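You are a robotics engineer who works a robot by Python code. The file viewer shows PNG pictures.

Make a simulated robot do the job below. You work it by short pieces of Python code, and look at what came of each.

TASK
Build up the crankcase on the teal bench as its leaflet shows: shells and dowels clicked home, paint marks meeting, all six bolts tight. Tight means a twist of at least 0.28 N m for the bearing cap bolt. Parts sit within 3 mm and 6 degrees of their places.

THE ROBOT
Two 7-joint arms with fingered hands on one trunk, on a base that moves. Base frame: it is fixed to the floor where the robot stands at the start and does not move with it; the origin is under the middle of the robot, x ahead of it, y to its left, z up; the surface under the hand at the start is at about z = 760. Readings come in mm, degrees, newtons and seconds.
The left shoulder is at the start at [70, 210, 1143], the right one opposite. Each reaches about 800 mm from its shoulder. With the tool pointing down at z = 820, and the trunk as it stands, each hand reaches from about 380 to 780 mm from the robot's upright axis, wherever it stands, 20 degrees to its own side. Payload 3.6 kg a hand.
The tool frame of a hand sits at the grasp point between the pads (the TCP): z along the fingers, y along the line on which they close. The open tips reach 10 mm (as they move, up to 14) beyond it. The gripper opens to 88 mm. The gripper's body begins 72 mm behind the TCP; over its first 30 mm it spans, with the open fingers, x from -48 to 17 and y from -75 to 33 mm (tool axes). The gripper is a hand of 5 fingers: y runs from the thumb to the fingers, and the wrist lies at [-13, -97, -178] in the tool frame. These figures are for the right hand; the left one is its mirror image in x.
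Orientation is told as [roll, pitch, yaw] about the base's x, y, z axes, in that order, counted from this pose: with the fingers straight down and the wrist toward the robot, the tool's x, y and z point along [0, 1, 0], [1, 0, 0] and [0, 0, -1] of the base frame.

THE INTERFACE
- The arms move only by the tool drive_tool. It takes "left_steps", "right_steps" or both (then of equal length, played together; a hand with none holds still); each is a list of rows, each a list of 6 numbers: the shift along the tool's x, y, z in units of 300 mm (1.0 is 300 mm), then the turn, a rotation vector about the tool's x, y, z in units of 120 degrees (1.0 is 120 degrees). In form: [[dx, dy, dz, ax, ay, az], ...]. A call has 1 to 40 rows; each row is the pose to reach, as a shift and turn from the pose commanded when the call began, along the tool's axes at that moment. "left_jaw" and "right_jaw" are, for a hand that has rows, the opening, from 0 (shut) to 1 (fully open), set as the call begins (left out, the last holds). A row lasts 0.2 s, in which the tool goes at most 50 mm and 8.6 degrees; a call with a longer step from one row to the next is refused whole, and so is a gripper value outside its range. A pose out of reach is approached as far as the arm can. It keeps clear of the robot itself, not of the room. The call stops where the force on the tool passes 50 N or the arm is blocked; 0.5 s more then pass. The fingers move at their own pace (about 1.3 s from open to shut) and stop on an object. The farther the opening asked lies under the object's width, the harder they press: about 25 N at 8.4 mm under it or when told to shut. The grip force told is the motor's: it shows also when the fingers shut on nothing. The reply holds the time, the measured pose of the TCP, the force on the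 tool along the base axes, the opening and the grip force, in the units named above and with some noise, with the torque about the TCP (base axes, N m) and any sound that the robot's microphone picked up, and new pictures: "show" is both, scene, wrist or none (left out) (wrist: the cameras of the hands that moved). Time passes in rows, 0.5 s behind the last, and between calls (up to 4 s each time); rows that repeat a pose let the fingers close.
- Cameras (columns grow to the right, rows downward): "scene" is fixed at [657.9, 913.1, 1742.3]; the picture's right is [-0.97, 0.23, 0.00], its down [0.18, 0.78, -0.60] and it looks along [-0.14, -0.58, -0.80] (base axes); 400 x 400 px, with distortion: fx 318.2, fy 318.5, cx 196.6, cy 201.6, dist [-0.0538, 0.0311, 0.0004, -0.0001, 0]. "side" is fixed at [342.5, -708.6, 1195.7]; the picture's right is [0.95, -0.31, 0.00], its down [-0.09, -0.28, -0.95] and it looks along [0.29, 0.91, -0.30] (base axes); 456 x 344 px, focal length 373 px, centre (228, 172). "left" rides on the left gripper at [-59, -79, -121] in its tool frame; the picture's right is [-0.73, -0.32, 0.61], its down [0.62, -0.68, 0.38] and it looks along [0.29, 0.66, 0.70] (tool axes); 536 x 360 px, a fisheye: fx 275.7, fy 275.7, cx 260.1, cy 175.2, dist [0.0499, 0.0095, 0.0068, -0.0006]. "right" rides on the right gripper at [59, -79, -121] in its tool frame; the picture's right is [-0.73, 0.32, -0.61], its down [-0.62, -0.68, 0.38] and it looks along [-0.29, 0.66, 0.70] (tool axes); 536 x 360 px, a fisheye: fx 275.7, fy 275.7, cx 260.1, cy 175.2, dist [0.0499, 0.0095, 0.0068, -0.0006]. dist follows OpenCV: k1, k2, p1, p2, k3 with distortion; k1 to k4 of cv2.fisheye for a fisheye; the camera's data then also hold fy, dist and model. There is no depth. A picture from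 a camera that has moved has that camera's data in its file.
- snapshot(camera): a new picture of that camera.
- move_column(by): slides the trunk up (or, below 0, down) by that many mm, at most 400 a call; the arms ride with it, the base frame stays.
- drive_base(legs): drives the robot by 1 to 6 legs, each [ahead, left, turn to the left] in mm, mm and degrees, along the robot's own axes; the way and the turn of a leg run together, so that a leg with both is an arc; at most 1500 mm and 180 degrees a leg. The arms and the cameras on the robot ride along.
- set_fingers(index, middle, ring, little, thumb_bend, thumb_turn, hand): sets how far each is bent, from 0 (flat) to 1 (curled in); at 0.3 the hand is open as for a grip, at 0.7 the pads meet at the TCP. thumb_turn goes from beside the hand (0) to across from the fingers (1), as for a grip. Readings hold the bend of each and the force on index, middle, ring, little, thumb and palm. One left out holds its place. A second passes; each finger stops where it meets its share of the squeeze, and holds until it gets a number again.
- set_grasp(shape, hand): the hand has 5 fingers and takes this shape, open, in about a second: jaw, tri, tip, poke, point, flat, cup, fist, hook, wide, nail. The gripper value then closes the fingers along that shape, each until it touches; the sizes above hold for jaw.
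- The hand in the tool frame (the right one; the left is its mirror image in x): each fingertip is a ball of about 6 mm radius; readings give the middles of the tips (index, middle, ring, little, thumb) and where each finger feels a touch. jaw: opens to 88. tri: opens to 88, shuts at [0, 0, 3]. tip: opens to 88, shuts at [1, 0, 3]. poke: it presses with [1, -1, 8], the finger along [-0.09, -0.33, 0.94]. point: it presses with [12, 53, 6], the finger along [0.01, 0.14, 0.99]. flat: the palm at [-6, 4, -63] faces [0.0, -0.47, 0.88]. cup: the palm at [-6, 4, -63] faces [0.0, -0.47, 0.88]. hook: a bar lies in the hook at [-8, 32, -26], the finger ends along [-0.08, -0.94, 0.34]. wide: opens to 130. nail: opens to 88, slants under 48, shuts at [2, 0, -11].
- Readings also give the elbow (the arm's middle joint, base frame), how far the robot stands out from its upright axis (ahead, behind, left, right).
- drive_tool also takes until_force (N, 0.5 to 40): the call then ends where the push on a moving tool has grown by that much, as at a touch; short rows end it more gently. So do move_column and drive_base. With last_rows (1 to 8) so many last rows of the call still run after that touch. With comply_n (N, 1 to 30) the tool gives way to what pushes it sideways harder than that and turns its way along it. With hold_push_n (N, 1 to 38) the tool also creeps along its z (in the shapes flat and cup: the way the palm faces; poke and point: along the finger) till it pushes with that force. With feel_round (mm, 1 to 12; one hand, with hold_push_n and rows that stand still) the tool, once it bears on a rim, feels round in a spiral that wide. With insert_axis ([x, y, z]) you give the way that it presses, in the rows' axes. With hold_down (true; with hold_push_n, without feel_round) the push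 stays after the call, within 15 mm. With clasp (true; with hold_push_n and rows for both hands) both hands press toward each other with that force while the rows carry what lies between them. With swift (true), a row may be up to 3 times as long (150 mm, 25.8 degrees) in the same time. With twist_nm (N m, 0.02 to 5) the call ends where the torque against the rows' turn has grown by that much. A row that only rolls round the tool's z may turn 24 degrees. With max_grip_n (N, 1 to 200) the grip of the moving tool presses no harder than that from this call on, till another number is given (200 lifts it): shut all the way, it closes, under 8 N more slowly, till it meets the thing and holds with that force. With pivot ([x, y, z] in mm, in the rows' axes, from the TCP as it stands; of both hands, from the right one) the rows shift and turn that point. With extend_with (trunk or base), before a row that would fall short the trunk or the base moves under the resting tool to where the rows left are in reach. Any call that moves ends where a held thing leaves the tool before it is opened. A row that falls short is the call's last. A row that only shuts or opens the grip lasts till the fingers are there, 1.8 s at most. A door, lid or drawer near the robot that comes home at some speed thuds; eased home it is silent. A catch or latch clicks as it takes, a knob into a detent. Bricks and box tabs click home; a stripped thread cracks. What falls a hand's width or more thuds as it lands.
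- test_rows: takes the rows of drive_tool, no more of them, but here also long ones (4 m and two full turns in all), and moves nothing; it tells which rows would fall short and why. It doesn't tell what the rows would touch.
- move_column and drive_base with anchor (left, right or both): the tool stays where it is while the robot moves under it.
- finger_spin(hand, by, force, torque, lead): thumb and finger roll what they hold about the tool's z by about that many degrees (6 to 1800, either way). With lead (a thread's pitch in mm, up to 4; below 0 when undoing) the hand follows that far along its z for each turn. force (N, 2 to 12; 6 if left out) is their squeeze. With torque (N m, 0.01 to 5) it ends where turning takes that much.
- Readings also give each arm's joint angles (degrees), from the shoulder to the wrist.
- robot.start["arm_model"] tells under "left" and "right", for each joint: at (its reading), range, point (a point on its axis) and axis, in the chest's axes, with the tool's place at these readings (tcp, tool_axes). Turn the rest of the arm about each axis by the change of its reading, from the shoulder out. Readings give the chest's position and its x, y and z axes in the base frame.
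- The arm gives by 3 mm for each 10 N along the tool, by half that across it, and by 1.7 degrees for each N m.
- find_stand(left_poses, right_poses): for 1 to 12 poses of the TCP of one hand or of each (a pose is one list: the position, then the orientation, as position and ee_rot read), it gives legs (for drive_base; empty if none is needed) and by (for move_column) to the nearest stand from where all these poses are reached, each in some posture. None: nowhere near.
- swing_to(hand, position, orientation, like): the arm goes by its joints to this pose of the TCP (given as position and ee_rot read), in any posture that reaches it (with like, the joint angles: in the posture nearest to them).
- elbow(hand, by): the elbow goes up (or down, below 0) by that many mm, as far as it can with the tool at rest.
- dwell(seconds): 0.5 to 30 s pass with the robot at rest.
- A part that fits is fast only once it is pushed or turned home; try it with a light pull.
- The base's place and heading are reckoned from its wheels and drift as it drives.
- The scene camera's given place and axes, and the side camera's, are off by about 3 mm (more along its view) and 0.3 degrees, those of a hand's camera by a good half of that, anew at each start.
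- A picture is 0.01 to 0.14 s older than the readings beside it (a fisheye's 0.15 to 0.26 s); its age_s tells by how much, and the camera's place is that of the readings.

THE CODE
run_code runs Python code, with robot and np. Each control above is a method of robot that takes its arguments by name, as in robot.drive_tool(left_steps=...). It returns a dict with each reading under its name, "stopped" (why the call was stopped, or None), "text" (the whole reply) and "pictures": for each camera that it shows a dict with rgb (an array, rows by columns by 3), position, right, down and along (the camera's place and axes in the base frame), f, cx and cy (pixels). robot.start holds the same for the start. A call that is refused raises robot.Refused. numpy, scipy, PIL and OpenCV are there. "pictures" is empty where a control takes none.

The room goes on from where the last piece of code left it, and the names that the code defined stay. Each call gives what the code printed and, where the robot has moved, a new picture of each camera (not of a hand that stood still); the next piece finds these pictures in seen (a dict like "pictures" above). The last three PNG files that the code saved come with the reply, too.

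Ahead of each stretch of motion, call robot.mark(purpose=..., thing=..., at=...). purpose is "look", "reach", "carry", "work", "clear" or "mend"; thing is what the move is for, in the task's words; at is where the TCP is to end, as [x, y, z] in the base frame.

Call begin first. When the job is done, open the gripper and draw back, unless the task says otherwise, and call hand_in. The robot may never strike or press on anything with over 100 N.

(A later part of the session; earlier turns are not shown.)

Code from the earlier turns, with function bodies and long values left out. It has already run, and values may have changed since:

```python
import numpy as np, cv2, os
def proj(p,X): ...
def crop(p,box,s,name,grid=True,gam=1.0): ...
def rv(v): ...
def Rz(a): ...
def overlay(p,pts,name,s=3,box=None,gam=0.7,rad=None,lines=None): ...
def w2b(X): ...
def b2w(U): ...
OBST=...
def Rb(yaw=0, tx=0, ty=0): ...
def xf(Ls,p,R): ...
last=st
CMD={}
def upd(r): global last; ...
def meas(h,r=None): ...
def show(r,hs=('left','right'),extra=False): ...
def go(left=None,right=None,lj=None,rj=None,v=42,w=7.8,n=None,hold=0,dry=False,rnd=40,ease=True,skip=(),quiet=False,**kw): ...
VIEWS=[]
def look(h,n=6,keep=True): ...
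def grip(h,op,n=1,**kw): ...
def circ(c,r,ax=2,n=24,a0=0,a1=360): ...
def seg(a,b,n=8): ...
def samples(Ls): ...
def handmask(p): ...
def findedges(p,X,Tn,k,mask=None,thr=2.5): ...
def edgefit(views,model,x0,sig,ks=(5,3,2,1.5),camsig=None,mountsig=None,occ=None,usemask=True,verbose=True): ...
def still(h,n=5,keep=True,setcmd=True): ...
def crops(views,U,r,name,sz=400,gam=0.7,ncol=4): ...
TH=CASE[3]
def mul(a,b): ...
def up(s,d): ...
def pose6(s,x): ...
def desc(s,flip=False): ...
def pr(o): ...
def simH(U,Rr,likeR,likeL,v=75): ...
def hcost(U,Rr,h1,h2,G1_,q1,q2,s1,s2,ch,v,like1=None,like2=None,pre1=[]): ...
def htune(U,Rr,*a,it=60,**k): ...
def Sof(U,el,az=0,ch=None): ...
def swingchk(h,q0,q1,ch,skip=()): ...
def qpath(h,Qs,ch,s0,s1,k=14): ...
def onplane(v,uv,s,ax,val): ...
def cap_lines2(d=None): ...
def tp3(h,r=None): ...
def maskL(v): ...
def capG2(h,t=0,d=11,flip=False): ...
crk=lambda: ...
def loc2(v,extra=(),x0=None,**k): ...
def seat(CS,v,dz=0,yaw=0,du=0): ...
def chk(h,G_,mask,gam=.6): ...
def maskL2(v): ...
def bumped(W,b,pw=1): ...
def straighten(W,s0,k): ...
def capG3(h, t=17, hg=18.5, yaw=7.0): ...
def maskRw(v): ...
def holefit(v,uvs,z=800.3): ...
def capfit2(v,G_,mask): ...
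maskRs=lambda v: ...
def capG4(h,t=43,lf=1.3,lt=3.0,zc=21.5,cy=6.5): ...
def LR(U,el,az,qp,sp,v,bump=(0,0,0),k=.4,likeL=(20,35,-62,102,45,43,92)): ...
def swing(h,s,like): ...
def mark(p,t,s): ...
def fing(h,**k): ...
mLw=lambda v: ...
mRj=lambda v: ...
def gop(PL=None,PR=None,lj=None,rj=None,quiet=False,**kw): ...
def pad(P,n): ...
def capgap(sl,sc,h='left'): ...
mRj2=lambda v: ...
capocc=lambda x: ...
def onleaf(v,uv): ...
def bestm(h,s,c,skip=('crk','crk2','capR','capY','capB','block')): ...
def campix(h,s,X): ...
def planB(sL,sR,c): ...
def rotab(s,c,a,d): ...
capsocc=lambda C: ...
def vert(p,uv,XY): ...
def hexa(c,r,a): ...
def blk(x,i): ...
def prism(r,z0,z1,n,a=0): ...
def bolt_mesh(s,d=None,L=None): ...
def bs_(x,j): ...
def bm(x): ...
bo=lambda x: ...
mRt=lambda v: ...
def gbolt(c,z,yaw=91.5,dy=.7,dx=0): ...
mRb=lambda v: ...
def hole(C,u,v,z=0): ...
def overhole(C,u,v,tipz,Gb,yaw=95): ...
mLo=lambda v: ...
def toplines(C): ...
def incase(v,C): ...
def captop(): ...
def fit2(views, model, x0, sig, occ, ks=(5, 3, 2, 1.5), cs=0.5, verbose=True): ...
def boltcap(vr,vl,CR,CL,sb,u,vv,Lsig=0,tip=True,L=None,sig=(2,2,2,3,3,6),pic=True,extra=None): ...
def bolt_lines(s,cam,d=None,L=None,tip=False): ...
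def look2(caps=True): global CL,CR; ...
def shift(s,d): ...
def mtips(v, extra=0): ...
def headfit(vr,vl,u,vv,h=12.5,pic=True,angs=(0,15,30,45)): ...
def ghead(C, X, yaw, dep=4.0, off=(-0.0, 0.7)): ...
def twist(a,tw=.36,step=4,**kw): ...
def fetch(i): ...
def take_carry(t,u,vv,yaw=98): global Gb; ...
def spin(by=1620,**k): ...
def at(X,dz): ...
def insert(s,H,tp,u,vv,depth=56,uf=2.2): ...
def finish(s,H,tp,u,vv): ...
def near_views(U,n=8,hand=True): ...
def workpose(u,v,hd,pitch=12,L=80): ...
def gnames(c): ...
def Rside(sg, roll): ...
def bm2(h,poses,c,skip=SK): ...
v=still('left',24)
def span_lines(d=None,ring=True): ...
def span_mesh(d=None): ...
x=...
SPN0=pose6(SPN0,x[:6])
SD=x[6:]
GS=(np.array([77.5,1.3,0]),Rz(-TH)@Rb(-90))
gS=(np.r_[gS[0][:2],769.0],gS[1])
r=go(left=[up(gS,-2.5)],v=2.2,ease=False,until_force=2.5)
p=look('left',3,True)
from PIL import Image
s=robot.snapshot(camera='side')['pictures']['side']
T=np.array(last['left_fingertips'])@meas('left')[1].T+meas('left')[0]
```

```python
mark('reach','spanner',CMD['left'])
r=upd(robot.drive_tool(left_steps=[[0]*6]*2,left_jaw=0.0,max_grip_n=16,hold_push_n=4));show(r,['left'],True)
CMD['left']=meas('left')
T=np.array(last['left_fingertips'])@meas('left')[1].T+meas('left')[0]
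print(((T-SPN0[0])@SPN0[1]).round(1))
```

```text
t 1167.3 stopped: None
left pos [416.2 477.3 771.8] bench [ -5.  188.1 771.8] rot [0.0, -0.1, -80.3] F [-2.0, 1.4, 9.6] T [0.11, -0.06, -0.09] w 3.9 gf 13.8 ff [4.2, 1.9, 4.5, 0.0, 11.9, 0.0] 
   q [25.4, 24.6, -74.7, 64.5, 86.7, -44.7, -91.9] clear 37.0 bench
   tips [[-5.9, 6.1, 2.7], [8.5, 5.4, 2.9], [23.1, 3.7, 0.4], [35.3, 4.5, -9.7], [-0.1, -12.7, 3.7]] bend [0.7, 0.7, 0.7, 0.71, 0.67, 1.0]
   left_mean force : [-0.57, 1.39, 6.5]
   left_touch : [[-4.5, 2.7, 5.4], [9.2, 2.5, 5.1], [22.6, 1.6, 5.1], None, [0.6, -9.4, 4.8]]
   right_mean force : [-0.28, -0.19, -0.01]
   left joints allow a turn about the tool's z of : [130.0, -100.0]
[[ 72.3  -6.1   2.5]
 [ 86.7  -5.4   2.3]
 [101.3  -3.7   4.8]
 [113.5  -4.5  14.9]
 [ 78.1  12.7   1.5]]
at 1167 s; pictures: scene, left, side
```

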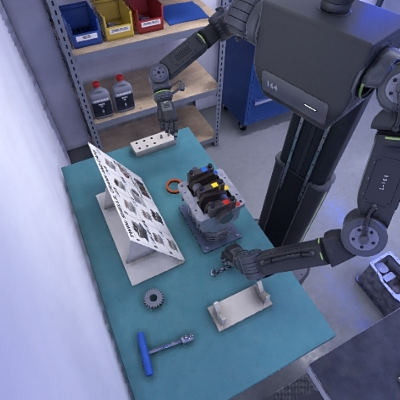

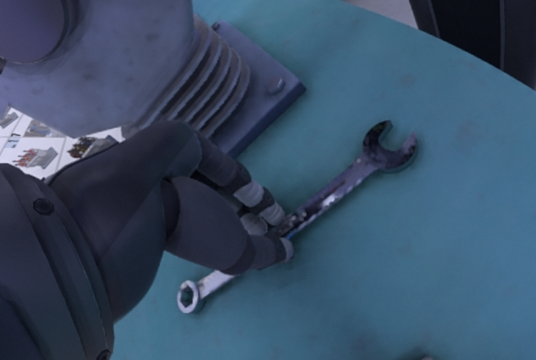

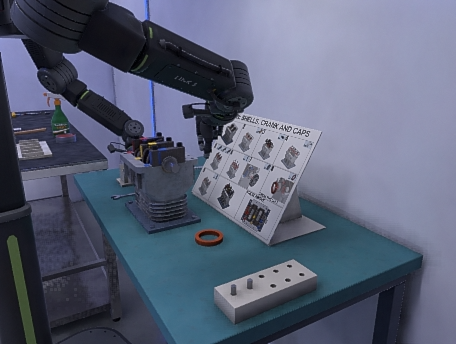

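```python
mark('reach','spanner',up(CMD['left'],-2))
fing('left',index=.655,middle=.655,ring=.56,little=.52,thumb_bend=.61)
c=meas('left');CMD['left']=c
tgt=(np.r_[c[0][:2],768.3],gS[1])
gop(PL=[(np.r_[c[0][:2],z],gS[1]) for z in np.linspace(c[0][2]-.8,768.0,5)],until_force=5)
print(last['left_fingertips'],last['left_touch'])
```

```text
t 1168.7 stopped: None
left pos [416.6 480.  768.6] bench [ -4.  190.6 768.6] rot [0.1, 0.0, -80.1] F [-0.1, 0.8, 2.4] T [-0.01, -0.01, -0.01] w 7.7 gf 3.2 ff [0.7, 3.0, 0.1, 0.1, 1.9, 0.0] 
   q [25.3, 24.4, -74.7, 64.1, 86.9, -44.7, -92.2] clear 36.0 bench
   tips [[-5.0, 11.8, 2.6], [9.1, 10.5, 3.5], [23.3, 20.5, 0.4], [35.8, 27.6, -10.0], [-1.9, -11.4, 1.8]] bend [0.65, 0.66, 0.57, 0.52, 0.62, 1.0]
   left_mean force : [-0.14, 0.35, 5.14]
   left_touch : [[-6.2, 9.0, 6.9], [6.8, 8.4, 7.3], None, None, [-1.2, -6.2, 4.7]]
   right_mean force : [0.08, -0.11, 0.07]
t 1169.8 stopped: stopped in row 3 (left hand): the held thing left the tool; the commanded pose is now the measured one
left pos [416.3 477.9 772.1] bench [ -4.8 188.6 772.1] rot [0.1, 0.1, -80.1] F [-0.5, 1.9, 5.8] T [0.19, 0.07, 0.01] w 19.5 gf 2.4 ff [0.2, 0.1, 0.1, 0.0, 5.2, 0.0] 
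   q [25.4, 24.6, -74.8, 64.6, 86.4, -44.7, -91.5] clear 37.0 bench
   left_touch : [None, None, None, None, [-1.7, -27.5, 11.5]]
   left joints allow a turn about the tool's z of : [130.0, -100.0]
   stopped in row 3 (left hand) : the held thing left the tool; the commanded pose is now the measured one
[[-4.5, 11.6, 3.6], [9.1, 10.5, 3.5], [23.3, 20.5, 0.4], [35.8, 27.6, -10.0], [1.3, -22.8, 3.7]] [None, None, None, None, [-1.7, -27.5, 11.5]]
at 1170 s; pictures: scene, left, side
```

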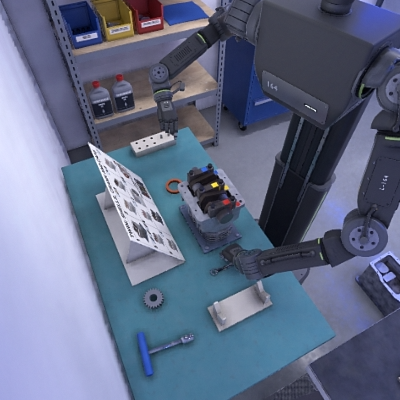

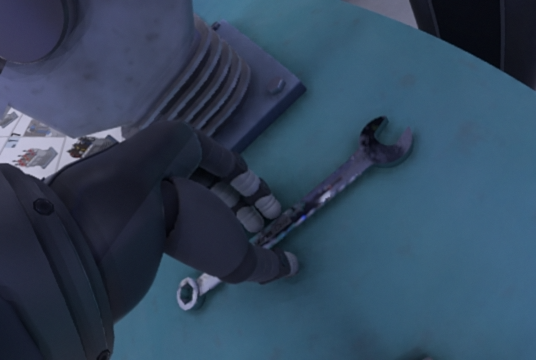

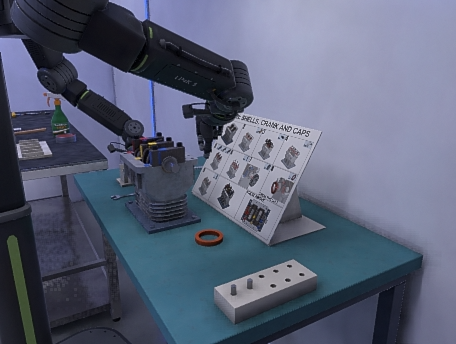

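```python
vl=still('left',8)
print(last['left_fingertips'],last['left_bend'],last['left_touch'],last['left_force'],w2b(vl['fused'][0]))
vl['mask']=handmask(vl)
best=None
for dy in (0,2,4,6):
    s0=(SPN0[0]+SPN0[1]@[0,dy,0],SPN0[1])
    x,vs,_=edgefit([vl],lambda x:xf(span_lines(),*pose6(s0,x)),np.zeros(6),[3,3,0,0,0,3],ks=(6,4,3,2))
    s1=pose6(s0,x);print(w2b(s1[0]).round(1),np.degrees(np.arctan2(s1[1][1,0],s1[1][0,0]))-TH)
overlay(vl,None,'a.png',4,(170,90,440,320),lines=xf(span_lines(),*s1));
```

```text
[[-4.5, 11.6, 3.6], [9.1, 10.5, 3.5], [23.3, 20.5, 0.4], [35.8, 27.6, -10.0], [1.1, -23.2, 5.4]] [0.66, 0.65, 0.57, 0.52, 0.63, 1.0] [None, None, None, None, [-2.9, -26.4, 10.9]] [0.3, 0.8, 5.6] [ -4.5433018  188.97961593 771.9198446 ]
fit [ 0.19 -1.82  0.    0.    0.    1.77] sd [0.13 0.07 0.   0.   0.   0.2 ] [(118, 0.24)]
[-83.  189.8 766.6] -0.8363520094187695
fit [ 0.71 -0.76  0.    0.    0.   -3.68] sd [0.2  0.1  0.   0.   0.   0.29] [(108, 0.62)]
[-82.4 192.8 766.6] -6.280971984916026
fit [-0.11 -2.1   0.    0.    0.    3.14] sd [0.17 0.11 0.   0.   0.   0.27] [(116, 0.68)]
[-83.1 193.5 766.6] 0.5397448758129411
fit [-0.8  -0.91  0.    0.    0.   -0.99] sd [0.24 0.14 0.   0.   0.   0.27] [(104, 0.58)]
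[-83.7 196.7 766.6] -3.5913758555705293
at 1170 s; pictures: scene, side, a.png
```

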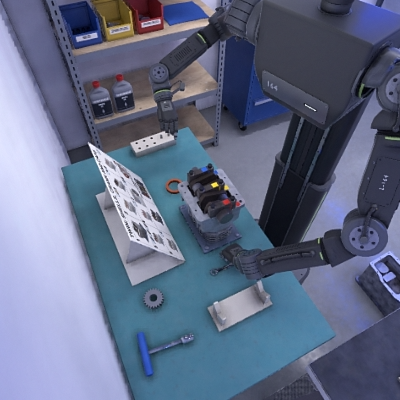

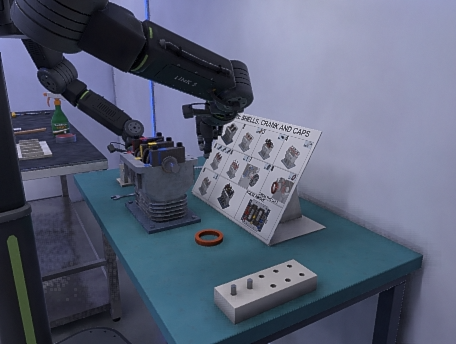

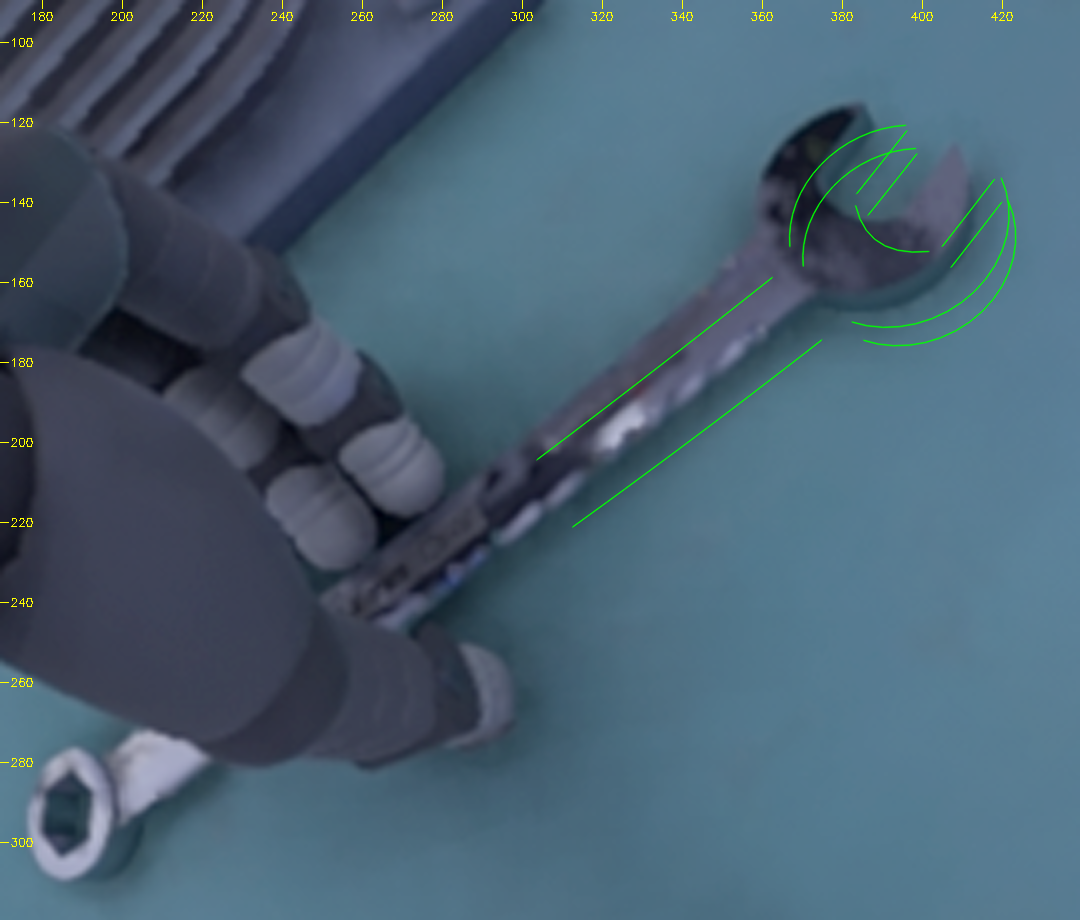

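```python
SPN1=pose6(SPN0,[0.19,-1.82,0,0,0,1.77])
g1=mul(SPN1,(np.array([77.5,1.0,0]),GS[1]));g1=(np.r_[g1[0][:2],769.0],g1[1])
mark('reach','spanner',g1)
gop(PL=[(np.r_[g1[0][:2],773.5],g1[1])]*2,lj=.25,max_grip_n=16)
print(last['left_fingertips'],last['left_touch'])
gop(PL=[(np.r_[g1[0][:2],z],g1[1]) for z in (771.5,770,769,769)])
print(last['left_fingertips'],last['left_touch'])
```

```text
t 1171.1 stopped: None
left pos [413.6 478.8 769.9] bench [ -7.2 190.1 769.9] rot [-0.2, -0.3, -78.6] F [0.0, -0.7, -0.9] T [0.0, 0.01, 0.03] w 23.1 gf 0.1 ff [0.1, 0.0, 0.0, 0.0, 0.0, 0.1] 
   q [24.9, 25.0, -74.3, 65.0, 86.7, -44.0, -90.7] clear 37.0 bench
   left joints allow a turn about the tool's z of : [140.0, -100.0]
Traceback (most recent call last):
  File "code388", line 5, in <module>
    print(last['left_fingertips'],last['left_touch'])
                                  ~~~~^^^^^^^^^^^^^^
KeyError: 'left_touch'
at 1171 s; pictures: scene, left, side
```

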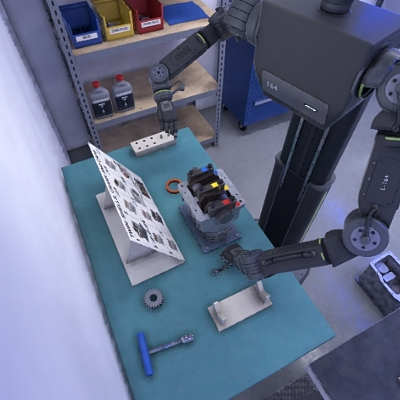

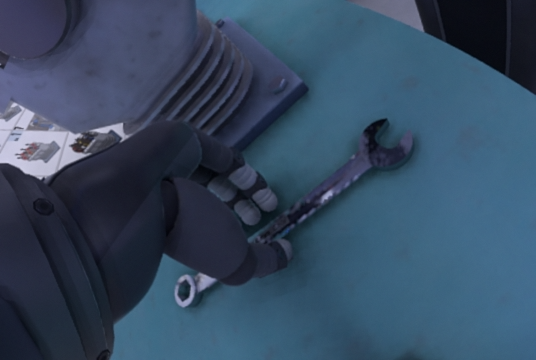

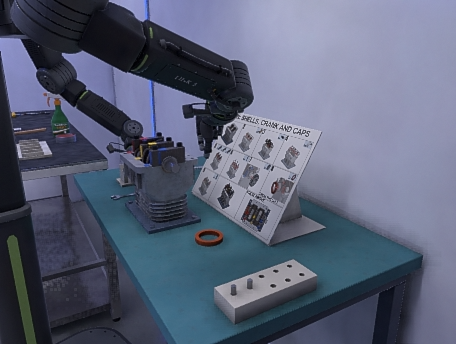

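```python
CMD['left']=meas('left');vl=still('left',4)
print(w2b(CMD['left'][0]),last['left_fingertips'],last.get('left_touch'))
z0=CMD['left'][0][2]
gop(PL=[(np.r_[g1[0][:2],z0-1],g1[1]),(np.r_[g1[0][:2],z0-2],g1[1]),(np.r_[g1[0][:2],z0-2],g1[1])])
print(last['left_fingertips'],last.get('left_touch'))
```

```text
[ -6.75803334 189.73459108 770.63485543] [[-5.2, 17.1, 2.9], [9.3, 16.4, 2.8], [22.9, 16.9, 0.4], [35.4, 18.7, -9.9], [-0.7, -17.8, 3.5]] None
t 1172.3 stopped: None
left pos [416.2 478.  771.2] bench [ -4.8 188.7 771.2] rot [0.5, 0.0, -78.6] F [0.2, 0.1, 2.4] T [0.06, 0.01, 0.0] w 21.8 gf 0.1 ff [0.0, 0.0, 0.0, 0.1, 2.0, 0.0] 
   q [24.8, 25.0, -74.4, 65.1, 86.1, -43.4, -90.6] clear 36.0 bench
   left_touch : [None, None, None, None, [-3.2, -21.2, 10.0]]
   left joints allow a turn about the tool's z of : [130.0, -100.0]
[[-5.2, 17.1, 2.9], [9.3, 16.4, 2.8], [22.9, 16.9, 0.4], [35.4, 18.7, -9.9], [-0.7, -17.8, 3.5]] [None, None, None, None, [-3.2, -21.2, 10.0]]
at 1172 s; pictures: scene, side
```

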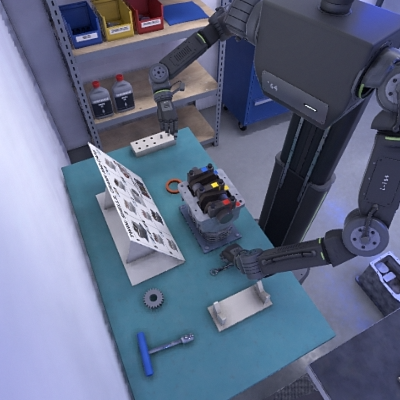

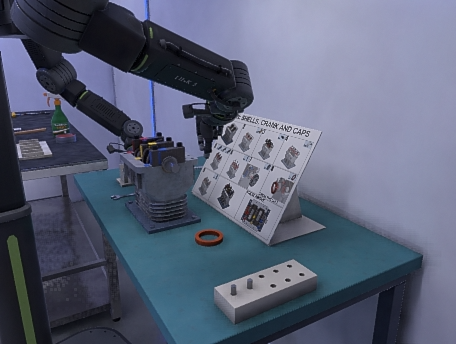

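```python
c=CMD['left'];print(w2b(c[0]))
t=(c[0]+[0,0,-1.2],c[1]@rv([3,0,0]))
gop(PL=[t,t])
print(last['left_fingertips'],last.get('left_touch'))
grip('left',0,n=2,max_grip_n=16)
```

```text
[ -5.49978021 189.62587693 768.63485543]
t 1173.2 stopped: None
left pos [415.6 476.5 770.8] bench [ -5.8 187.4 770.8] rot [0.4, 2.5, -78.5] F [-0.9, -0.5, 7.2] T [-0.15, 0.03, -0.01] w 21.6 gf 0.0 ff [7.2, 0.2, 0.1, 0.0, 0.1, 0.1] 
   q [25.6, 25.0, -76.3, 66.7, 81.7, -42.6, -85.1] clear 35.0 bench
   left_touch : [[-9.3, 17.4, 10.6], None, None, None, None]
   left joints allow a turn about the tool's z of : [130.0, -90.0]
[[-4.6, 15.7, 3.6], [9.3, 16.4, 2.8], [22.9, 16.9, 0.4], [35.4, 18.7, -9.9], [-0.7, -17.8, 3.5]] [[-9.3, 17.4, 10.6], None, None, None, None]
t 1174.7 stopped: None
left pos [417.1 476.3 771.9] bench [ -4.3 186.9 771.9] rot [0.5, 2.7, -78.3] F [0.0, -2.1, 11.6] T [0.08, 0.0, -0.01] w 3.8 gf 9.0 ff [3.2, 2.0, 3.3, 0.0, 13.9, 0.0] 
   q [25.8, 25.0, -76.5, 67.1, 80.9, -42.4, -83.9] clear 35.0 bench
   tips [[-5.1, 6.3, 3.2], [9.9, 6.3, 3.4], [23.9, 2.8, 1.5], [35.9, 2.2, -10.8], [0.9, -8.4, 2.3]] bend [0.7, 0.7, 0.71, 0.71, 0.66, 1.0]
   left_mean force : [-0.18, -1.86, 8.32]
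   left_touch : [[-4.7, 2.4, 6.4], [10.1, 2.1, 5.9], [24.3, 1.2, 6.2], None, [2.0, -9.2, 6.6]]
   right_mean force : [-0.06, 0.1, -0.06]
   left joints allow a turn about the tool's z of : [130.0, -90.0]
at 1175 s; pictures: scene, left, side
```

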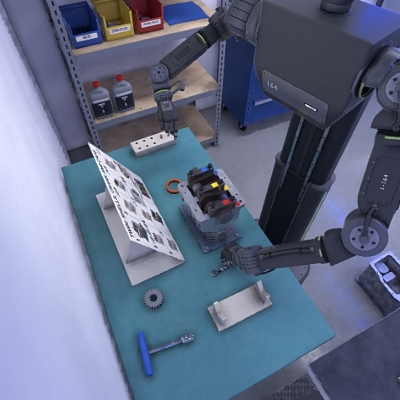

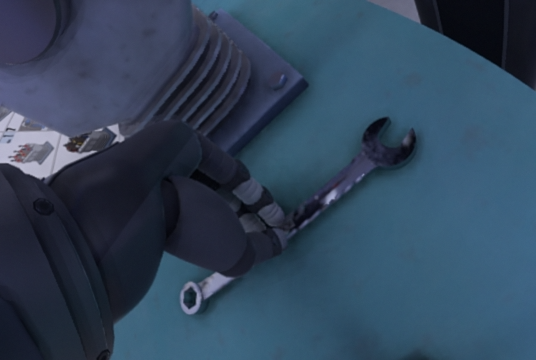

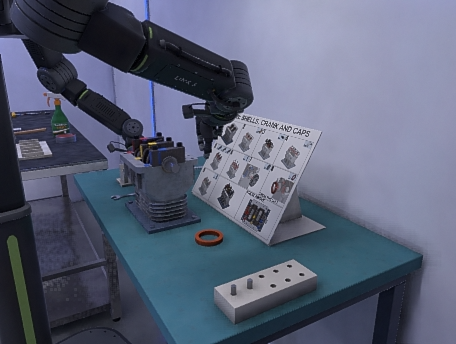

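```python
c=CMD['left']
t=(np.r_[g1[0][:2],781.],g1[1])
mark('mend','spanner',t)
gop(PL=[(c[0]+[0,0,3],c[1]),(c[0]+[0,0,6],g1[1]),t],lj=.3,quiet=True)
r=upd(robot.set_grasp(shape='nail',hand='left'));show(r,['left'],True)
grip('left',.27,max_grip_n=5)
vl=still('left',8)
Image.fromarray(np.clip(vl['rgb'],0,255).astype(np.uint8)).resize((1072,720),Image.LANCZOS).save('a.png')
```

```text
t 1176.7 stopped: None
left pos [416.2 478.8 781. ] bench [ -4.7 189.5 781. ] rot [0.2, -0.1, -78.1] F [-0.2, -1.2, 0.5] T [0.04, -0.03, 0.03] w 83.7 gf 0.1 ff [0.1, 0.0, 0.0, 0.0, 0.0, 0.0] 
   q [25.1, 26.8, -74.8, 69.1, 84.4, -43.5, -86.9] clear 47.0 bench
   tips [[-1.1, 46.1, 3.0], [6.9, -1.8, -35.9], [21.5, -6.1, -41.8], [31.2, -6.6, -48.5], [0.2, -48.7, 1.4]] bend [0.33, 0.91, 0.92, 0.93, 0.33, 0.98]
t 1178.8 stopped: None
left pos [416.2 478.8 780.9] bench [ -4.7 189.5 780.9] rot [0.2, -0.1, -78.1] F [-1.3, -0.5, 0.1] T [0.03, 0.0, -0.02] w 24.1 gf 0.0 ff [0.0, 0.0, 0.0, 0.0, 0.0, 0.1] 
   q [25.1, 26.8, -74.8, 69.0, 84.4, -43.5, -86.9] clear 46.0 bench
   tips [[-2.2, 16.4, -11.4], [7.1, -3.7, -39.9], [21.3, -5.3, -45.9], [31.1, -6.9, -52.3], [-1.7, -18.5, -12.3]] bend [0.71, 0.93, 0.95, 0.96, 0.5, 1.0]
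   left_mean force : [0.05, -0.25, -0.12]
   right_mean force : [-0.04, 0.02, -0.09]
   left joints allow a turn about the tool's z of : [150.0, -100.0]
at 1179 s; pictures: scene, left, side, a.png
```

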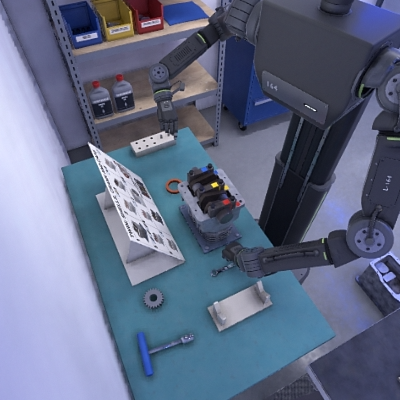

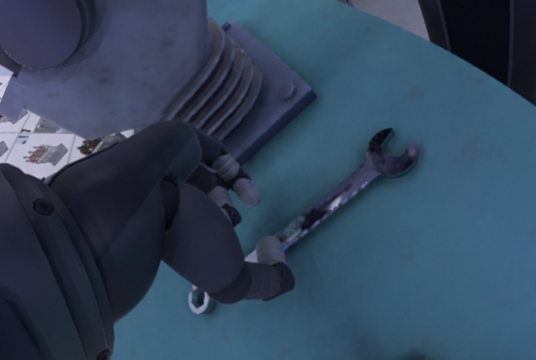

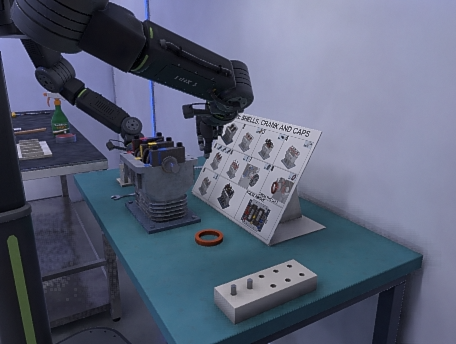

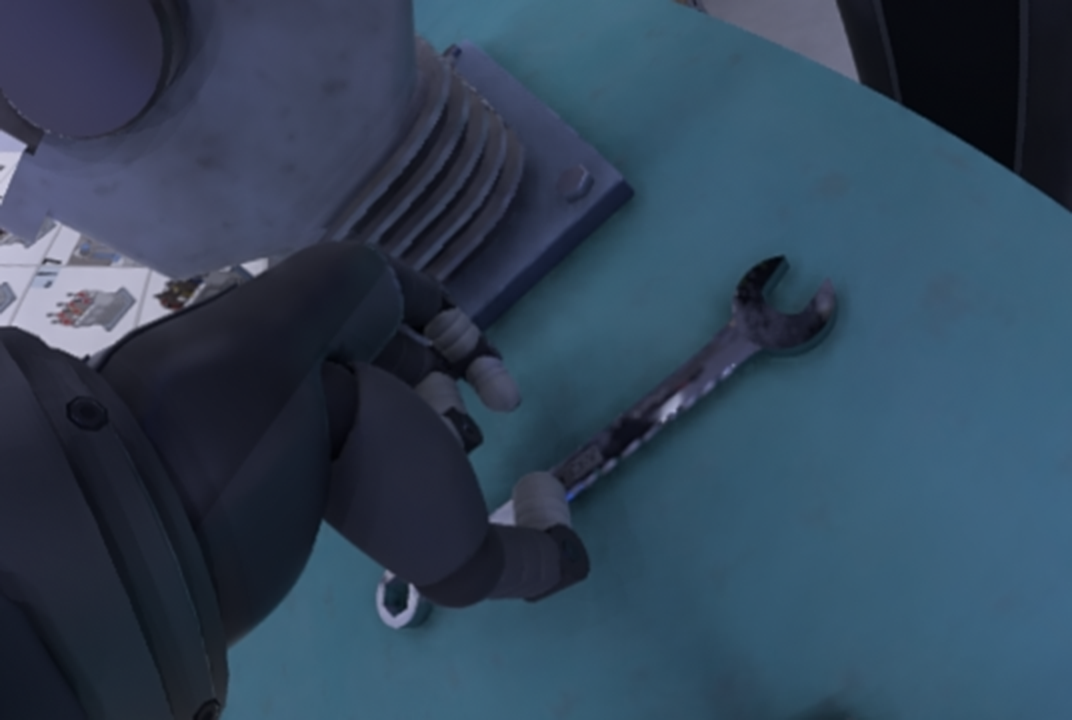

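```python
vl['mask']=handmask(vl)
def sfit(v,s0,sig=(3,3,0,0,0,3),tries=((0,0),(2,0),(-2,0),(0,2),(0,-2))):
    best=None
    for dy,da in tries:
        s=pose6(s0,[0,0,0,0,0,0]);s=(s0[0]+s0[1]@[0,dy,0],s0[1]@Rz(da))
        x,vs,_=edgefit([v],lambda x:xf(span_lines(),*pose6(s,x)),np.zeros(6),list(sig),ks=(6,4,3,2),verbose=False)
        s1=pose6(s,x);X,Tn=samples(xf(span_lines(),*s1));e,n,w=findedges(v,X,Tn,1.5,v['mask']);sc=(w*np.exp(-(((proj(v,X)-e)*n).sum(1)/.6)**2)).sum()
        if best is None or sc>best[0]: best=(sc,s1)
    return best[1],best[0]
SPN1,sc=sfit(vl,SPN1);print(sc,w2b(SPN1[0]).round(1),np.degrees(np.arctan2(SPN1[1][1,0],SPN1[1][0,0]))-TH)
overlay(vl,None,'a.png',4,(170,90,440,320),lines=xf(span_lines(),*SPN1))
g2=mul(SPN1,(np.array([78,1.0-1.0,0]),GS[1]));print(w2b(g2[0]))
print(((np.array(last['left_fingertips'])@g2[1].T+g2[0]-SPN1[0])@SPN1[1]).round(1))
```

```text
83.79679229837728 [-82.7 190.3 766.6] 0.8587469895070914
[ -4.67291653 191.51835386 766.6       ]
[[ 75.9 -18.2   9.2]
 [ 85.1   3.7  39.9]
 [ 99.3   5.3  45.9]
 [109.1   6.9  52.3]
 [ 76.3  18.5  12.3]]
at 1179 s; pictures: a.png
```

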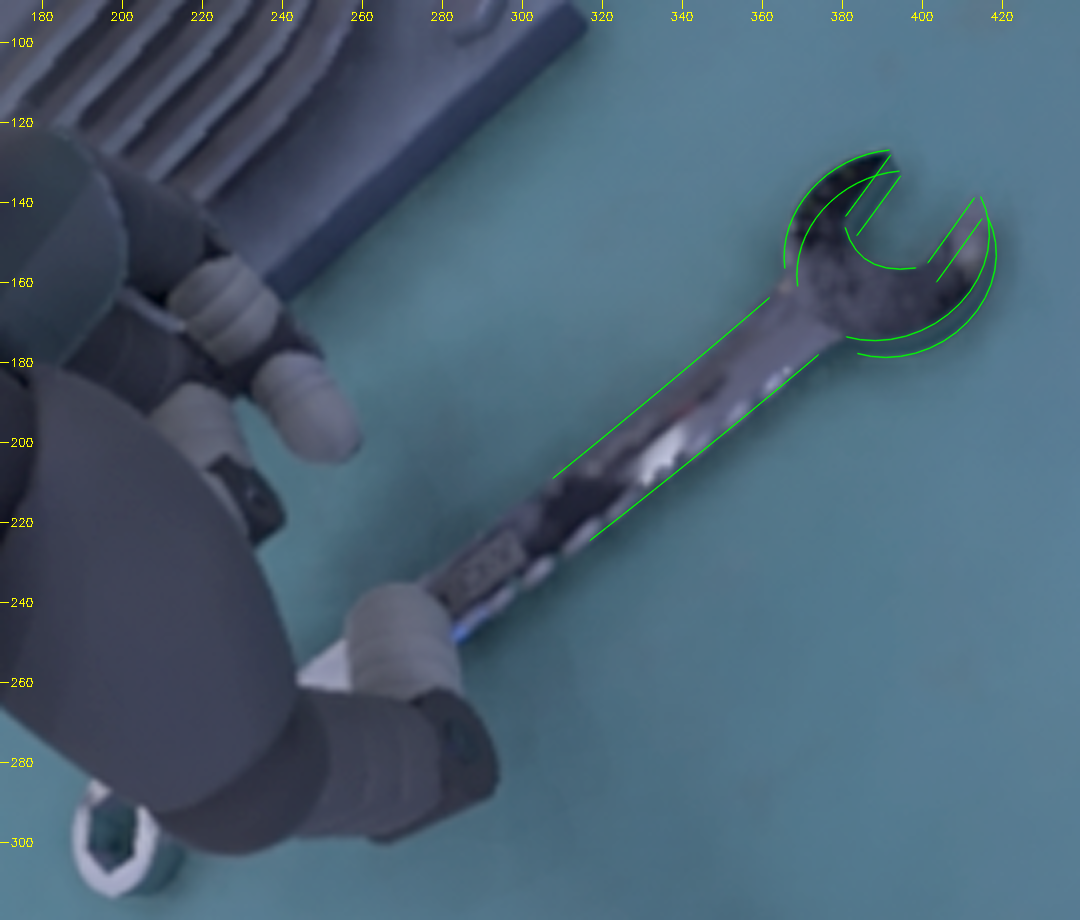

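```python
g2=mul(SPN1,(np.array([78,0.8,0]),GS[1]))
mark('reach','spanner',(np.r_[g2[0][:2],757.],g2[1]))
gop(PL=[(np.r_[g2[0][:2],z],g2[1]) for z in (776,771,766,763,761,759,757,755,753)],until_force=3)
print(last['left_fingertips'],last.get('left_touch'))
```

```text
t 1181.9 stopped: stopped in row 9 (left hand): the force on the tool changed by as much as was asked; the commanded pose now lies on the row's line, as far along as the tool got
left pos [416.4 481.6 757.2] bench [ -3.9 192.2 757.2] rot [0.0, 0.0, -76.8] F [0.0, 0.3, 0.5] T [-0.02, 0.03, -0.02] w 23.5 gf 0.1 ff [0.9, 0.0, 0.0, 0.0, 0.0, 0.0] 
   q [23.7, 22.8, -72.8, 60.1, 87.7, -42.7, -93.7] clear 22.0 bench
   left_touch : [[-5.2, 15.2, -4.0], None, None, None, None]
   left joints allow a turn about the tool's z of : [80.0, -90.0]
   stopped in row 9 (left hand) : the force on the tool changed by as much as was asked; the commanded pose now lies on the row's line, as far along as the tool got
[[-2.1, 18.2, -9.2], [7.1, -3.7, -39.9], [21.3, -5.3, -45.9], [31.1, -6.9, -52.3], [-1.7, -18.5, -12.3]] [[-5.2, 15.2, -4.0], None, None, None, None]
at 1182 s; pictures: scene, left, side
```

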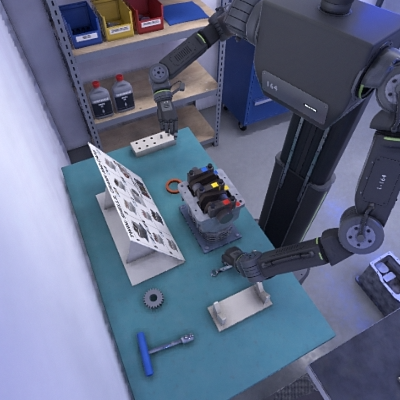

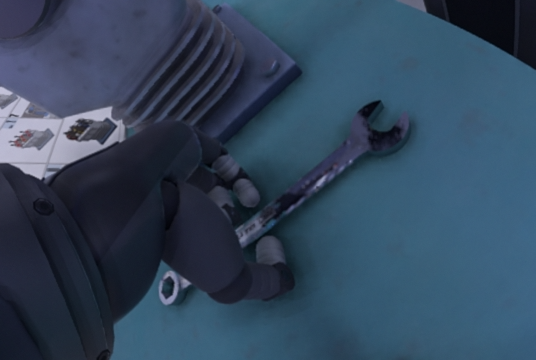

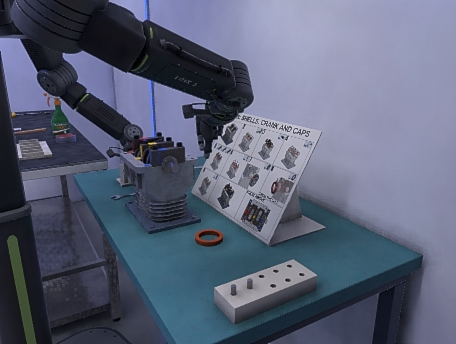

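```python
r=upd(robot.drive_tool(left_steps=[[0]*6]*3,hold_push_n=3));show(r,['left'],True)
r=upd(robot.drive_tool(left_steps=[[0]*6]*3,left_jaw=0.0,max_grip_n=5,hold_push_n=3));show(r,['left'],True)
CMD['left']=meas('left')
vl=look('left',4,False);crop(vl,(150,90,440,330),4,'a.png',gam=.7);
```

```text
t 1182.7 stopped: None
left pos [416.1 479.  755.1] bench [ -4.7 189.7 755.1] rot [0.0, -0.1, -76.8] F [0.4, 1.5, 2.1] T [-0.05, 0.0, -0.02] w 24.5 gf 0.1 ff [2.2, 0.0, 0.1, 0.0, 0.0, 0.0] 
   q [23.7, 22.7, -72.7, 59.8, 87.8, -42.8, -94.1] clear 21.0 bench
   tips [[-1.9, 18.2, -11.1], [7.1, -3.7, -39.9], [21.3, -5.3, -45.9], [31.1, -6.9, -52.3], [-1.7, -18.5, -12.3]] bend [0.71, 0.93, 0.95, 0.96, 0.5, 1.0]
   left_mean force : [0.12, 0.16, 1.62]
   left_touch : [[-5.4, 14.4, -5.0], None, None, None, None]
   right_mean force : [-0.11, -0.41, 0.03]
   left joints allow a turn about the tool's z of : [90.0, -90.0]
t 1184.7 stopped: None
left pos [415.7 479.2 754.6] bench [ -5.1 190.  754.6] rot [0.0, 0.0, -76.8] F [0.8, 0.0, 3.3] T [-0.01, 0.04, 0.01] w 9.0 gf 5.4 ff [6.3, 0.0, 0.0, 0.0, 4.8, 0.0] 
   q [23.6, 22.6, -72.7, 59.6, 87.9, -42.7, -94.2] clear 20.0 bench
   tips [[-3.0, 7.9, -10.5], [7.0, -2.9, -46.2], [21.4, -5.9, -51.2], [30.8, -5.8, -57.2], [-1.5, -11.8, -11.9]] bend [0.74, 0.99, 1.0, 1.0, 0.5, 1.0]
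   left_mean force : [0.58, -0.18, 2.07]
   left_touch : [[-5.0, 7.1, -8.9], None, None, None, [-2.6, -8.4, -10.8]]
   right_mean force : [0.0, -0.08, 0.09]
   left joints allow a turn about the tool's z of : [80.0, -90.0]
at 1185 s; pictures: scene, left, side, a.png
```

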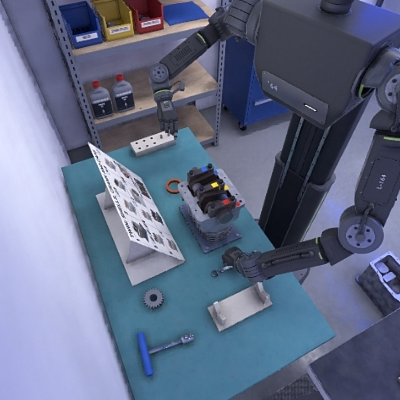

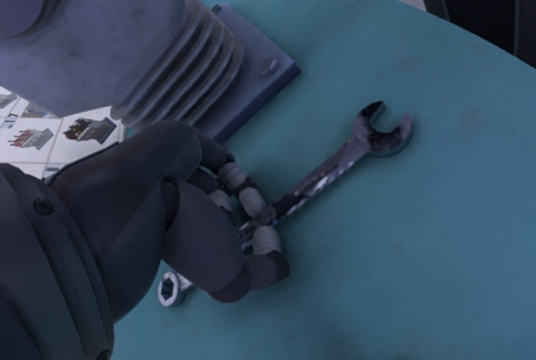

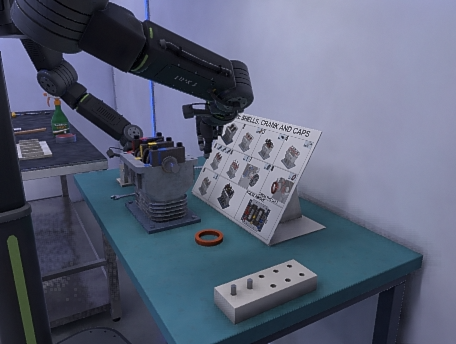

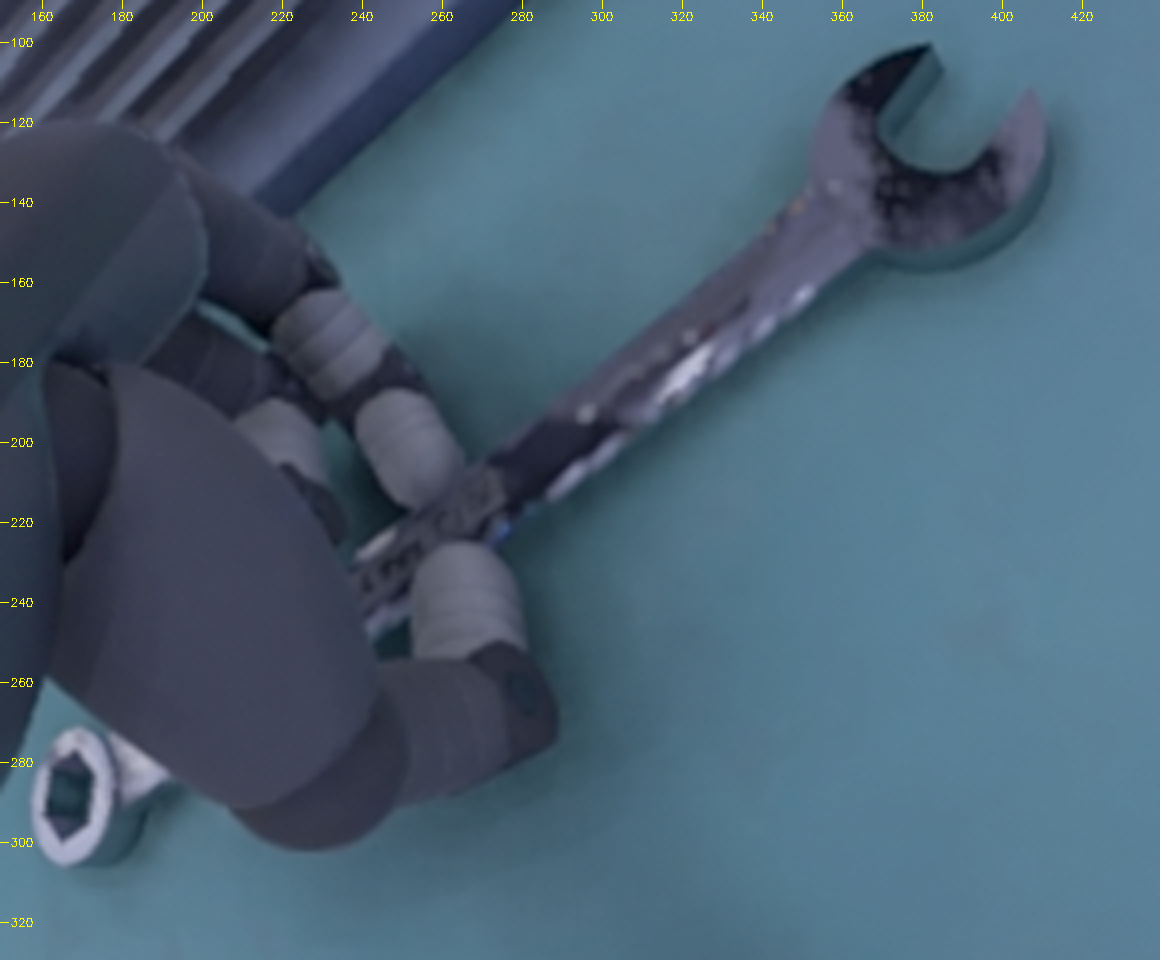

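```python
c=CMD['left'];t=up(c,20)
mark('carry','spanner',t)
gop(PL=[up(c,4),up(c,12),t])
print(last['left_fingertips'],last.get('left_touch'))
vl=still('left',6);crop(vl,(150,70,440,330),4,'a.png',gam=.7);print(last['left_fingertips'],last.get('left_touch'),last['left_finger forces'])
```

```text
t 1185.8 stopped: None
left pos [415.7 481.5 773.7] bench [ -4.6 192.3 773.7] rot [0.1, 0.1, -76.8] F [0.3, -0.4, -0.4] T [0.0, 0.0, 0.03] w 5.7 gf 4.8 ff [4.3, 0.0, 0.0, 0.0, 4.1, 0.0] 
   q [24.2, 25.9, -73.5, 66.7, 84.9, -43.1, -88.1] clear 39.0 bench
   left_touch : [[-2.0, 3.2, -9.4], None, None, None, [-0.9, -7.4, -4.4]]
   left joints allow a turn about the tool's z of : [140.0, -100.0]
[[-2.8, 6.7, -11.2], [7.8, -1.9, -47.4], [20.6, -5.2, -54.6], [32.0, -4.7, -58.1], [-1.4, -12.1, -10.9]] [[-2.0, 3.2, -9.4], None, None, None, [-0.9, -7.4, -4.4]]
[[-2.8, 6.7, -11.2], [7.8, -1.9, -47.4], [20.6, -5.2, -54.6], [32.0, -4.7, -58.1], [-1.4, -12.1, -10.9]] [[-2.4, 3.4, -8.9], None, None, None, [-0.6, -7.4, -5.2]] [4.3, 0.0, 0.0, 0.0, 4.1, 0.0]
at 1186 s; pictures: scene, left, side, a.png
```

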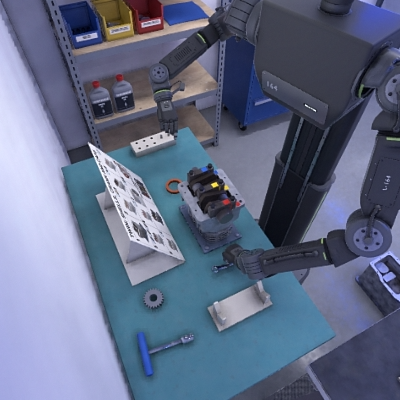

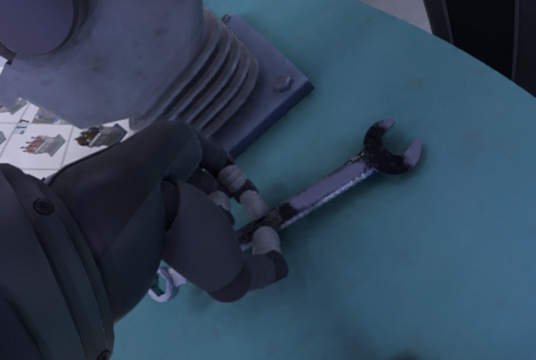

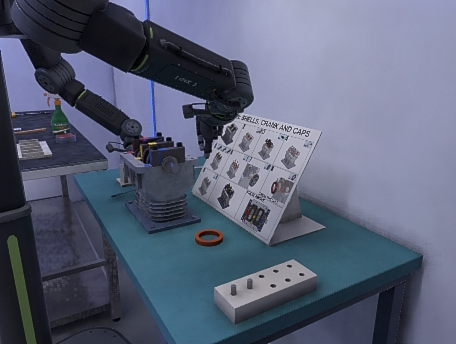

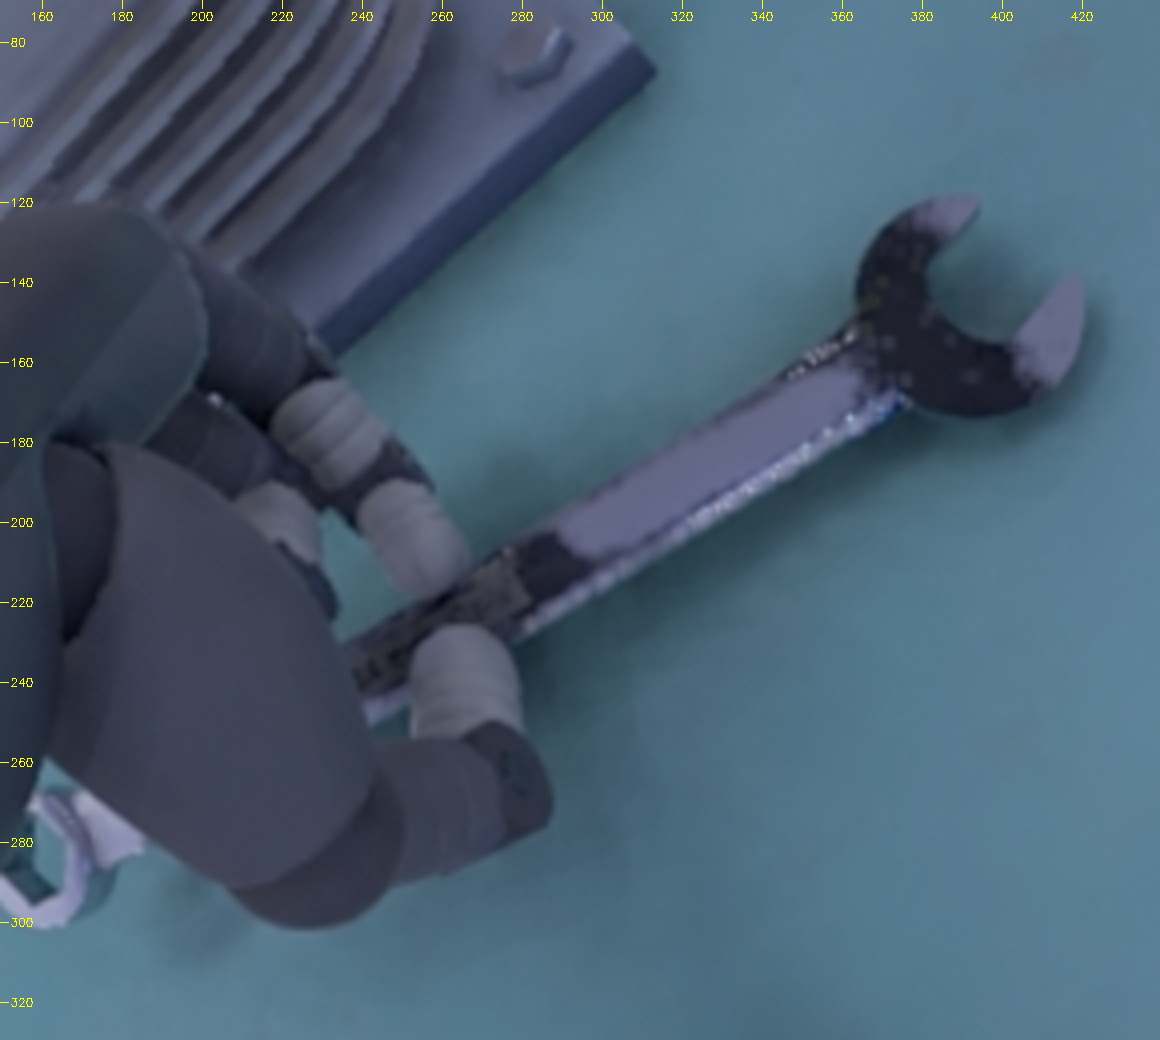

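```python
print({k:np.round(v,0).tolist() if not isinstance(v,dict) else v for k,v in OBST.items()} if isinstance(OBST,dict) else OBST)
print(near_views([300,335,770]));print(near_views([55,290,765]))
```

```text
{'case': [[-86, -86, 915], [86, 86, 934]], 'block': [[-70, -500, 760], [130, -422, 850]], 'table': [[-900, 555, 0], [-5, 1400, 950]], 'crk': [[-50, -65, 930], [50, 65, 968]], 'crk2': [[-25, -124, 905], [25, 108, 955]], 'cradle': [[-40, 280, 760], [152, 362, 775]], 'post1': [[120, 288, 760], [140, 352, 832]], 'post2': [[-32, 288, 760], [-10, 352, 832]], 'gear': [[264, 156, 760], [326, 218, 781]], 'twr': [[225, 262, 760], [390, 385, 785]], 'case2': [[-78, -86, 760], [78, 86, 920]], 'capR': [[-47, 64, 930], [47, 86, 970]], 'capY': [[-47, -11, 930], [47, 11, 970]], 'capB': [[-47, -86, 930], [47, -64, 970]], 'heads': [[-44, -85, 960], [44, 85, 983]]}
[(256, 48), (276, 50), (276, 52), (289, 46), (312, 44), (356, 17), (463, 47), (475, 49), (475, 51), (487, 45), (503, 15), (515, 60), (516, 58), (531, 56), (539, 93), (558, 217), (585, 36), (588, 32), (588, 34), (588, 35), (603, 30), (612, 43), (612, 212), (613, 203), (613, 210), (622, 208), (654, 196), (660, 188), (722, 168), (723, 76), (723, 156), (723, 167), (724, 78), (724, 80), (724, 82), (724, 84), (724, 154), (764, 3), (774, 74), (801, 165), (806, 152), (825, 233), (840, 91), (842, 88), (842, 89), (843, 90), (862, 108), (863, 107), (864, 105), (871, 104), (871, 106), (918, 219), (928, 205), (938, 177), (938, 178), (941, 179), (941, 180), (952, 226), (957, 181), (961, 214), (974, 200)]
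[(230, 48), (250, 101), (252, 95), (252, 98), (256, 50), (256, 52), (258, 47), (261, 100), (262, 41), (262, 42), (262, 99), (274, 46), (279, 49), (279, 51), (280, 97), (298, 45), (303, 44), (330, 37), (423, 217), (442, 36), (443, 32), (443, 34), (443, 35), (451, 212), (452, 103), (462, 30), (479, 43), (488, 203), (501, 196), (503, 188), (503, 215), (505, 159), (506, 160), (519, 194), (525, 158), (526, 2), (527, 0), (528, 13), (532, 14), (537, 157), (538, 9), (538, 10), (538, 11), (538, 198), (541, 12), (552, 201), (556, 7), (556, 8), (561, 184), (562, 172), (562, 173), (563, 175), (565, 229), (565, 231), (566, 182), (580, 171), (587, 176), (590, 169), (590, 170), (603, 227), (615, 220), (660, 76), (661, 78), (661, 80), (661, 82), (661, 84), (670, 168), (671, 154), (671, 156), (671, 167), (715, 233), (716, 90), (725, 74), (755, 165), (760, 152), (833, 108), (834, 107), (836, 105), (839, 106), (839, 110), (840, 111), (841, 205), (842, 104), (845, 179), (845, 180), (851, 109), (864, 181), (877, 214), (880, 200)]
at 1186 s; pictures: none, as the robot has not moved
```

```python
crops([VIEWS[i] for i in (48,50,52,46,44,17,47,49)],[300,335,770],95,'a.png',sz=420)
crops([VIEWS[i] for i in (48,101,95,98,50,47,41,100)],[55,290,765],110,'b.png',sz=420)
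```

```text
at 1186 s; pictures: a.png, b.png
```

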